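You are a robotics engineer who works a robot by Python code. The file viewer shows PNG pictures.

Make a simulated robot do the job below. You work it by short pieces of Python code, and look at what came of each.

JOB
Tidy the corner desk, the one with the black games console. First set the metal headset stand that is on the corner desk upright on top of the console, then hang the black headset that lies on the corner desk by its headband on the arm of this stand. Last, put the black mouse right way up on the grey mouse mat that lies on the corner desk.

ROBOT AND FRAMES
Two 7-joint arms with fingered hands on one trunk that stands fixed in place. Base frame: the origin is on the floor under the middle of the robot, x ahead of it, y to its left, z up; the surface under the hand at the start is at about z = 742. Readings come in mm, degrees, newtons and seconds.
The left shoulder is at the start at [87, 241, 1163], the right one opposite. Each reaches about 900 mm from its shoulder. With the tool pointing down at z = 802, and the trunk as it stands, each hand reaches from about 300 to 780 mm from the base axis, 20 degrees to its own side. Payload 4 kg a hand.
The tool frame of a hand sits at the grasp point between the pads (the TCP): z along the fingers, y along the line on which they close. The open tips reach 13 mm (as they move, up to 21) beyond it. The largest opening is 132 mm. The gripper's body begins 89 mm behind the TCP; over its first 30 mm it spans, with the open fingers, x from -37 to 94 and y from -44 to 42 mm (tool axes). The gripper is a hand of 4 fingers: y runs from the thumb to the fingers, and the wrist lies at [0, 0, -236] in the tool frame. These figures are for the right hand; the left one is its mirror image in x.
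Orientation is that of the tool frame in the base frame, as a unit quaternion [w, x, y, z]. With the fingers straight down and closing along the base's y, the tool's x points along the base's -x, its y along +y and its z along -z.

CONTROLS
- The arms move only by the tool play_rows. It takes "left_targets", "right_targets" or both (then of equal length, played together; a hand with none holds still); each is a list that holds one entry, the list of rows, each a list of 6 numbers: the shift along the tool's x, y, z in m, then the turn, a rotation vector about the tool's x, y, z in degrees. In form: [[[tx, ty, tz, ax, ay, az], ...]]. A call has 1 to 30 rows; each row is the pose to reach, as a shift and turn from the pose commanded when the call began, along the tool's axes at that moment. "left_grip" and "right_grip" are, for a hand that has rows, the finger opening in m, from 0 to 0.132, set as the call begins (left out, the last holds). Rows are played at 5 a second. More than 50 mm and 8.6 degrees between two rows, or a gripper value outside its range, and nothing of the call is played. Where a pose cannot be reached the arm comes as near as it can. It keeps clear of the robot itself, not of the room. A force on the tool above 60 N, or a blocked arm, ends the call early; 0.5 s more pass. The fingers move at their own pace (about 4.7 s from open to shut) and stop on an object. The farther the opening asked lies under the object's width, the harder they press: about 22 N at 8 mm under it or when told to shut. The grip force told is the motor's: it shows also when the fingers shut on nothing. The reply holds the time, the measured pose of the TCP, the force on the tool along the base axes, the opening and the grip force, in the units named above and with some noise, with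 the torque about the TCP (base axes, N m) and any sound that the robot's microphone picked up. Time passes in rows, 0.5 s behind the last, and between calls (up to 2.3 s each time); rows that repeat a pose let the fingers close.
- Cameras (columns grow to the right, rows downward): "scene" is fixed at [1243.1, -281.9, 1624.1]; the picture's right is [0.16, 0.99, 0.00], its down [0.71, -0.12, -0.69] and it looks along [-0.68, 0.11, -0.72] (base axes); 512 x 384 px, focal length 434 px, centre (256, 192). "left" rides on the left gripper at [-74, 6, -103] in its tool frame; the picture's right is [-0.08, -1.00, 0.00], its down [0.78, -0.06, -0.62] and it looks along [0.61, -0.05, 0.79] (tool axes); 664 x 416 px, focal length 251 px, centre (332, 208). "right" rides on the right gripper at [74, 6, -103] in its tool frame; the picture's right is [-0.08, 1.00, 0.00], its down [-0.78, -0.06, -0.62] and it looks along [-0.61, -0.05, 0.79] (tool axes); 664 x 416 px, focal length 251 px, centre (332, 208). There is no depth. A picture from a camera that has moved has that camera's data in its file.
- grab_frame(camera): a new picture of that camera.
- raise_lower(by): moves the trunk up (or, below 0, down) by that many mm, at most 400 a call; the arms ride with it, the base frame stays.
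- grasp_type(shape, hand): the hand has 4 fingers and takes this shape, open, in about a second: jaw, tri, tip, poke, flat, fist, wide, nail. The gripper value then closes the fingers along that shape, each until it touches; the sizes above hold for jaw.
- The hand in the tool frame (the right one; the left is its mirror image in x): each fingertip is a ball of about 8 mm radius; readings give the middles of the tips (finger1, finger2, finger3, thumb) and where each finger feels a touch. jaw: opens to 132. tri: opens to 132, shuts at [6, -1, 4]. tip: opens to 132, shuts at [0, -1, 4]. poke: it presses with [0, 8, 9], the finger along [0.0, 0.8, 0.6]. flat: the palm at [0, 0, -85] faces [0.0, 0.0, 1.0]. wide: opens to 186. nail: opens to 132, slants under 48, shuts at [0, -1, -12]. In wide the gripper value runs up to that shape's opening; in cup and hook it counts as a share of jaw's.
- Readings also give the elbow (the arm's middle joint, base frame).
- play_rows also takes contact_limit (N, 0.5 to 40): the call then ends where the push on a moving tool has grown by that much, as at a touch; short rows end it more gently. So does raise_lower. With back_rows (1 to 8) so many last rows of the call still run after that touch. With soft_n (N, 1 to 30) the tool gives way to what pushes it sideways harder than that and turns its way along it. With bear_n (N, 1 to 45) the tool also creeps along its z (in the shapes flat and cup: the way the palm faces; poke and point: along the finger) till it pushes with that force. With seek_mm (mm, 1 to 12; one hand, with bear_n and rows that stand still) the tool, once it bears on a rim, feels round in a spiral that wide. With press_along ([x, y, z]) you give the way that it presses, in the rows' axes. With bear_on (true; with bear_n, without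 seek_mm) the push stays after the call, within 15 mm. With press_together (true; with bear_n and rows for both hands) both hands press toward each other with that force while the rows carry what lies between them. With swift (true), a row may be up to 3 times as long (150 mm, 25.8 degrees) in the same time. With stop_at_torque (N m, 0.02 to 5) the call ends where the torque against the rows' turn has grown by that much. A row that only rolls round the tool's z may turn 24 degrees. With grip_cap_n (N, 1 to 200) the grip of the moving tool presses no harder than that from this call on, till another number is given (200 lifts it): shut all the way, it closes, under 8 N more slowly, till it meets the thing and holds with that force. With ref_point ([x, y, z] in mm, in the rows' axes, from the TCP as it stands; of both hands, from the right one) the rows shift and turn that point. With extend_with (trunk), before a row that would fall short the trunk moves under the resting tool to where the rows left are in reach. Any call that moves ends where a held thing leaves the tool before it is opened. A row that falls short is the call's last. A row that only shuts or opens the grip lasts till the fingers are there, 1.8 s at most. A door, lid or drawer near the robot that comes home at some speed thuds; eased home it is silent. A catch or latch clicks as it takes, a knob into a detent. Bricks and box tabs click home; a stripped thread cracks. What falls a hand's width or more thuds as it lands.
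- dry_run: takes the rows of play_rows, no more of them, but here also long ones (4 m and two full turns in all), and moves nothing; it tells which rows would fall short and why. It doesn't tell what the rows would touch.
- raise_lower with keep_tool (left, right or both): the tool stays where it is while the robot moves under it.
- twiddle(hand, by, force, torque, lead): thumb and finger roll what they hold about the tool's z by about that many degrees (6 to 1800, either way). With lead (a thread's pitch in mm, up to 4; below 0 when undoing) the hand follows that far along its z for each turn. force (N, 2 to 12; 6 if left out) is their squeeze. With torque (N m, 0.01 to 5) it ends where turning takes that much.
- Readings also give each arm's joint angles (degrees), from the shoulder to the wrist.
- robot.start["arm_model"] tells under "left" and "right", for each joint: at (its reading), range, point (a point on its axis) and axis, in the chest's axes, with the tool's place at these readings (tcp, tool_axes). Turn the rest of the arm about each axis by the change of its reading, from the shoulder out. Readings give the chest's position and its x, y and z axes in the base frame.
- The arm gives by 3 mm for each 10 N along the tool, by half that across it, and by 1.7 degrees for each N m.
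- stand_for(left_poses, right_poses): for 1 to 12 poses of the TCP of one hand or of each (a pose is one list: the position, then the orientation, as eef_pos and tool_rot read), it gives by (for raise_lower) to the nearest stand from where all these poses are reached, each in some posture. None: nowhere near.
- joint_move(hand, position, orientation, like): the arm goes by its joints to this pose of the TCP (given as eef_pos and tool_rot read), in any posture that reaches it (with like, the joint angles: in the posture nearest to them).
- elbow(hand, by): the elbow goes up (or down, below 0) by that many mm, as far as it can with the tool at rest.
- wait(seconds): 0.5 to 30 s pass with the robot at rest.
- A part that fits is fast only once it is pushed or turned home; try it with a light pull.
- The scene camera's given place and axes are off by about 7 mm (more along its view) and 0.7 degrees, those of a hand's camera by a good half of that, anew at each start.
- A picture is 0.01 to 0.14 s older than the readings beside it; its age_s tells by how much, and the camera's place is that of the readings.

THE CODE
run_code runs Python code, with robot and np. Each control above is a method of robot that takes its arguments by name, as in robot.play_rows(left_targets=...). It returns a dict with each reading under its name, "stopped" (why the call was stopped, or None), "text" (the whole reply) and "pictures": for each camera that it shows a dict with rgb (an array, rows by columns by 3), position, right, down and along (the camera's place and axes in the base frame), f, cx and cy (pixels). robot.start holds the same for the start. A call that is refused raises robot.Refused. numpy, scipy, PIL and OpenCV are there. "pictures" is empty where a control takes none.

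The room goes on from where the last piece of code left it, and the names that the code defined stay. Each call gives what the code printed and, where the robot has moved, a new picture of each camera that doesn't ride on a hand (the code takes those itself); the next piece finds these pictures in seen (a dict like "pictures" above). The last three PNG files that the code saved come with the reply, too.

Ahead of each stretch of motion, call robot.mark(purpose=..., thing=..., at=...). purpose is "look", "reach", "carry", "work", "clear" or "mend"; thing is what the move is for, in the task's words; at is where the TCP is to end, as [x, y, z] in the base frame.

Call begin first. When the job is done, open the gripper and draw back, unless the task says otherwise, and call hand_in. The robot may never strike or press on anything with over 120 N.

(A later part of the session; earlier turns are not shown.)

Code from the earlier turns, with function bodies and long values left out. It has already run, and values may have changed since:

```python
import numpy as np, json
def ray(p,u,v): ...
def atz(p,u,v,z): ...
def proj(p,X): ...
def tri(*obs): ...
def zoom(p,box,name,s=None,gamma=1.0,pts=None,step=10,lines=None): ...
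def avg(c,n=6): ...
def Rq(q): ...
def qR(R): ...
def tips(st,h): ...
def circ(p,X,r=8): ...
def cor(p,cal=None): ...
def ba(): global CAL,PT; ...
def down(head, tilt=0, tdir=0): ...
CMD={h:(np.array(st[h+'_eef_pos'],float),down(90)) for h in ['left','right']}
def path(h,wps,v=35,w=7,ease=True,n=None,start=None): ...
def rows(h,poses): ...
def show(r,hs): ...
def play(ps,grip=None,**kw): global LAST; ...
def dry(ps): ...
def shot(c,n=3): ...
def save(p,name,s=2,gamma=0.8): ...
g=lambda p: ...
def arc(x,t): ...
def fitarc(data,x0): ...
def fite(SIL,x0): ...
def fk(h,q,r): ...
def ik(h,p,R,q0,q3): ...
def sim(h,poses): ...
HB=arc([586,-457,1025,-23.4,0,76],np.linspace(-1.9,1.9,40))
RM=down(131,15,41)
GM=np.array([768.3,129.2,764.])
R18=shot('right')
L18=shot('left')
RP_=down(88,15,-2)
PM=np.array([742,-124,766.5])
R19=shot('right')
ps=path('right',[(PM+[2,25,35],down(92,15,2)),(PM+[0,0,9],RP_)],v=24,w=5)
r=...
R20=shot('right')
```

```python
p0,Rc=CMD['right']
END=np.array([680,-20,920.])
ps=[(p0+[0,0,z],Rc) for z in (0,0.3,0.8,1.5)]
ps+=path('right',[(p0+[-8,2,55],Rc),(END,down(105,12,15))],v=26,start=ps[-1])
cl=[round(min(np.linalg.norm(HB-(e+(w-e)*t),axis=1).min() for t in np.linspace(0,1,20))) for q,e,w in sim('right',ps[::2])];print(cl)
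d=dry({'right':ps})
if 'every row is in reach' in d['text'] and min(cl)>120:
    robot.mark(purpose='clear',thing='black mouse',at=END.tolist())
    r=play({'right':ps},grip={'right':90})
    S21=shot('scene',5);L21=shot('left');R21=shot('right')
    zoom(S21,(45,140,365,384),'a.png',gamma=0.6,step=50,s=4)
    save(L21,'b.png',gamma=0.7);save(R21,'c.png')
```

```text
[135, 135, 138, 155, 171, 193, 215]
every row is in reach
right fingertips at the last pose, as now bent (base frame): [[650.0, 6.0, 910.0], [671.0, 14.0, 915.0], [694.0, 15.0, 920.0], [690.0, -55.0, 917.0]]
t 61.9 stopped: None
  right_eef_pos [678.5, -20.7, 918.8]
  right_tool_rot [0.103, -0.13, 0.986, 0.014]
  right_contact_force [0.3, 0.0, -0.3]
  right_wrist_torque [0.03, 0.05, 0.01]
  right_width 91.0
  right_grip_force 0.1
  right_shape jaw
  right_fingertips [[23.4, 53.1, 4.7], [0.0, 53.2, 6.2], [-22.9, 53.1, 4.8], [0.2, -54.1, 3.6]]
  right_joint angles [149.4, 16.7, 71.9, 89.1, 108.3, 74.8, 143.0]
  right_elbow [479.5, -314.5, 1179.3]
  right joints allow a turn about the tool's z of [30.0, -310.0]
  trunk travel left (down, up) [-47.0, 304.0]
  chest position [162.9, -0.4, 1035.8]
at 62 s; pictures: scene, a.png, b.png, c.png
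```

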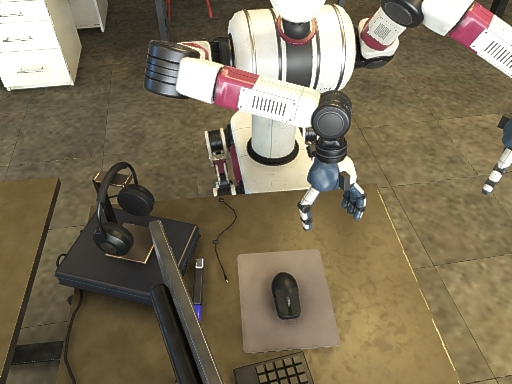

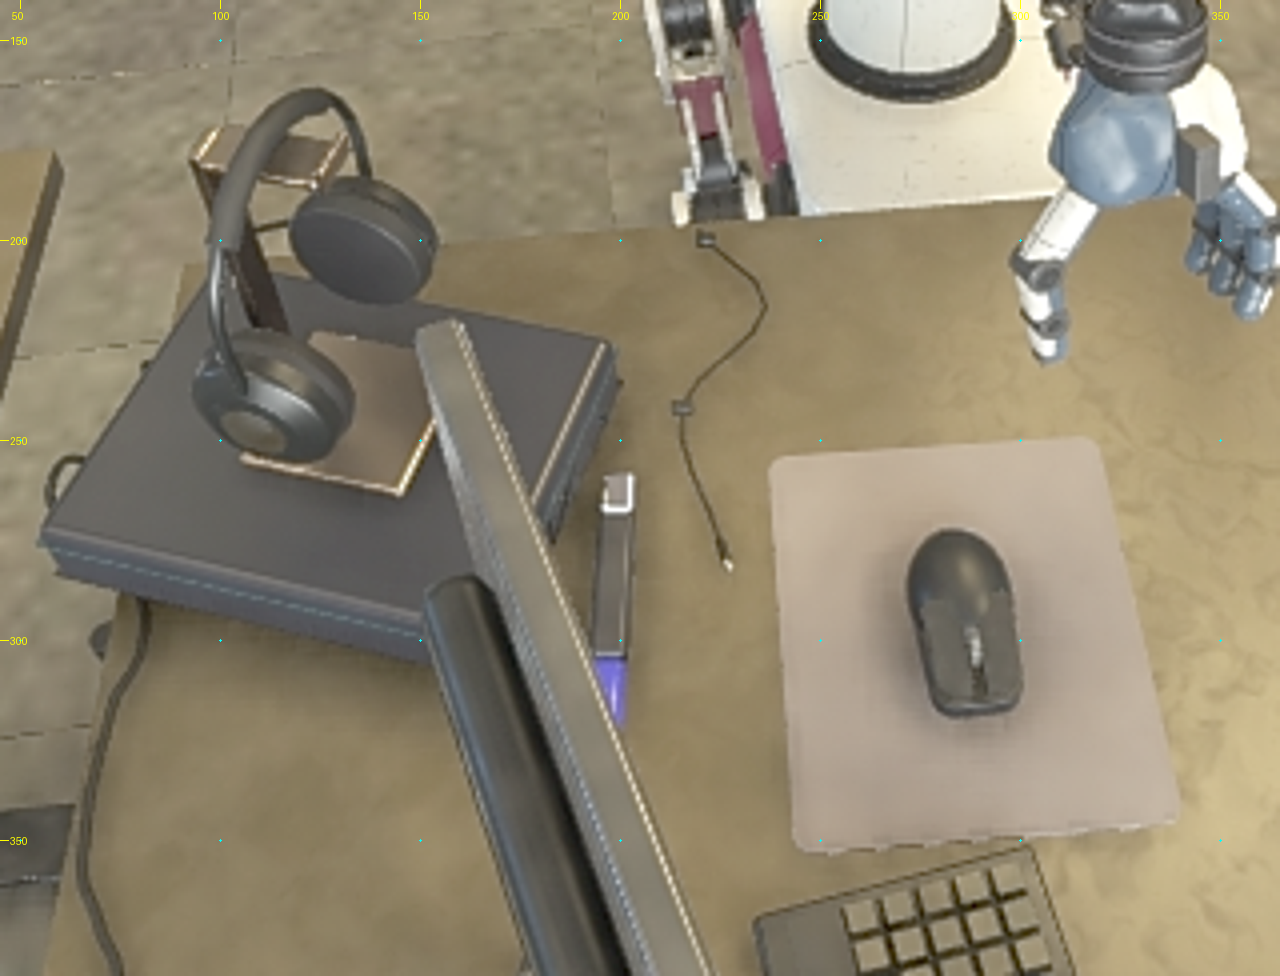

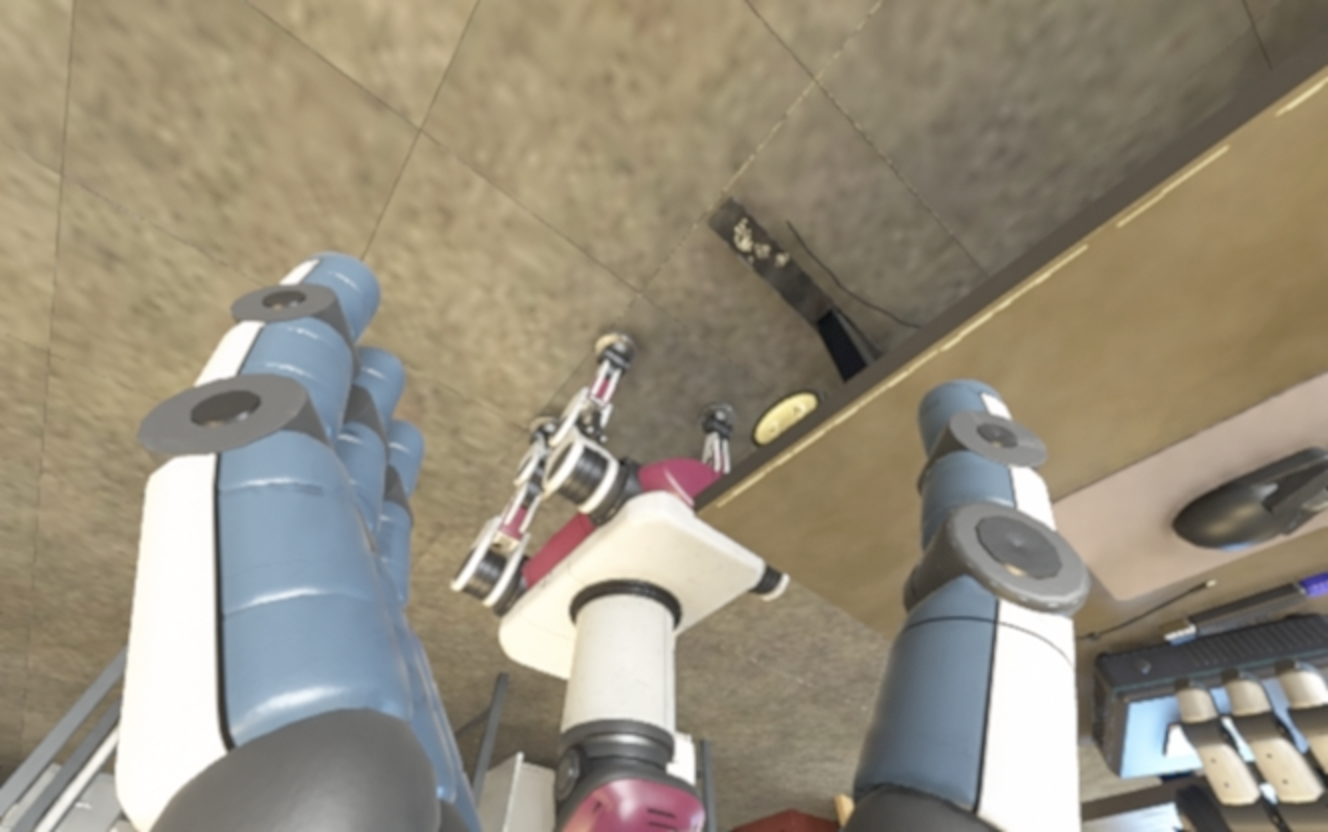

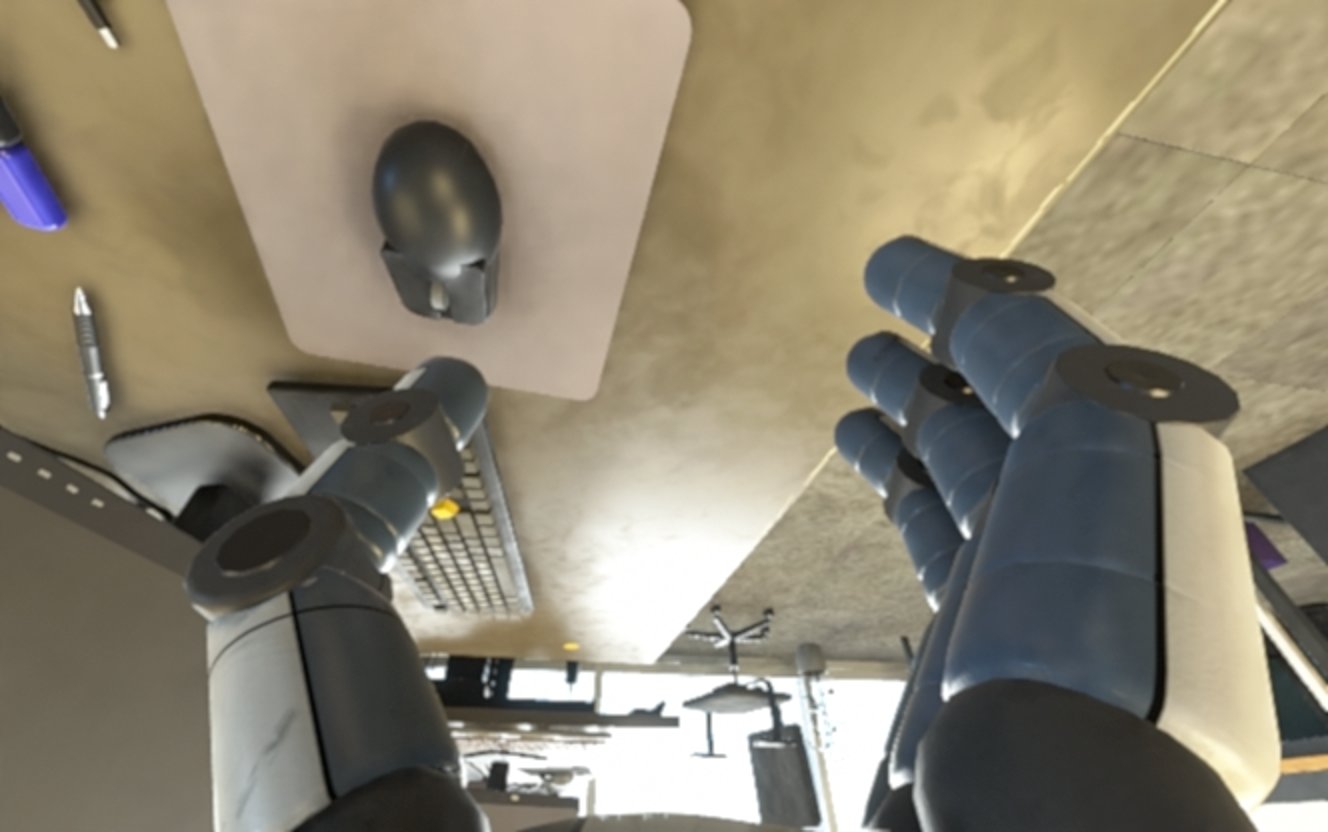

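Request:
hand_in()

```text
Handed in.
```

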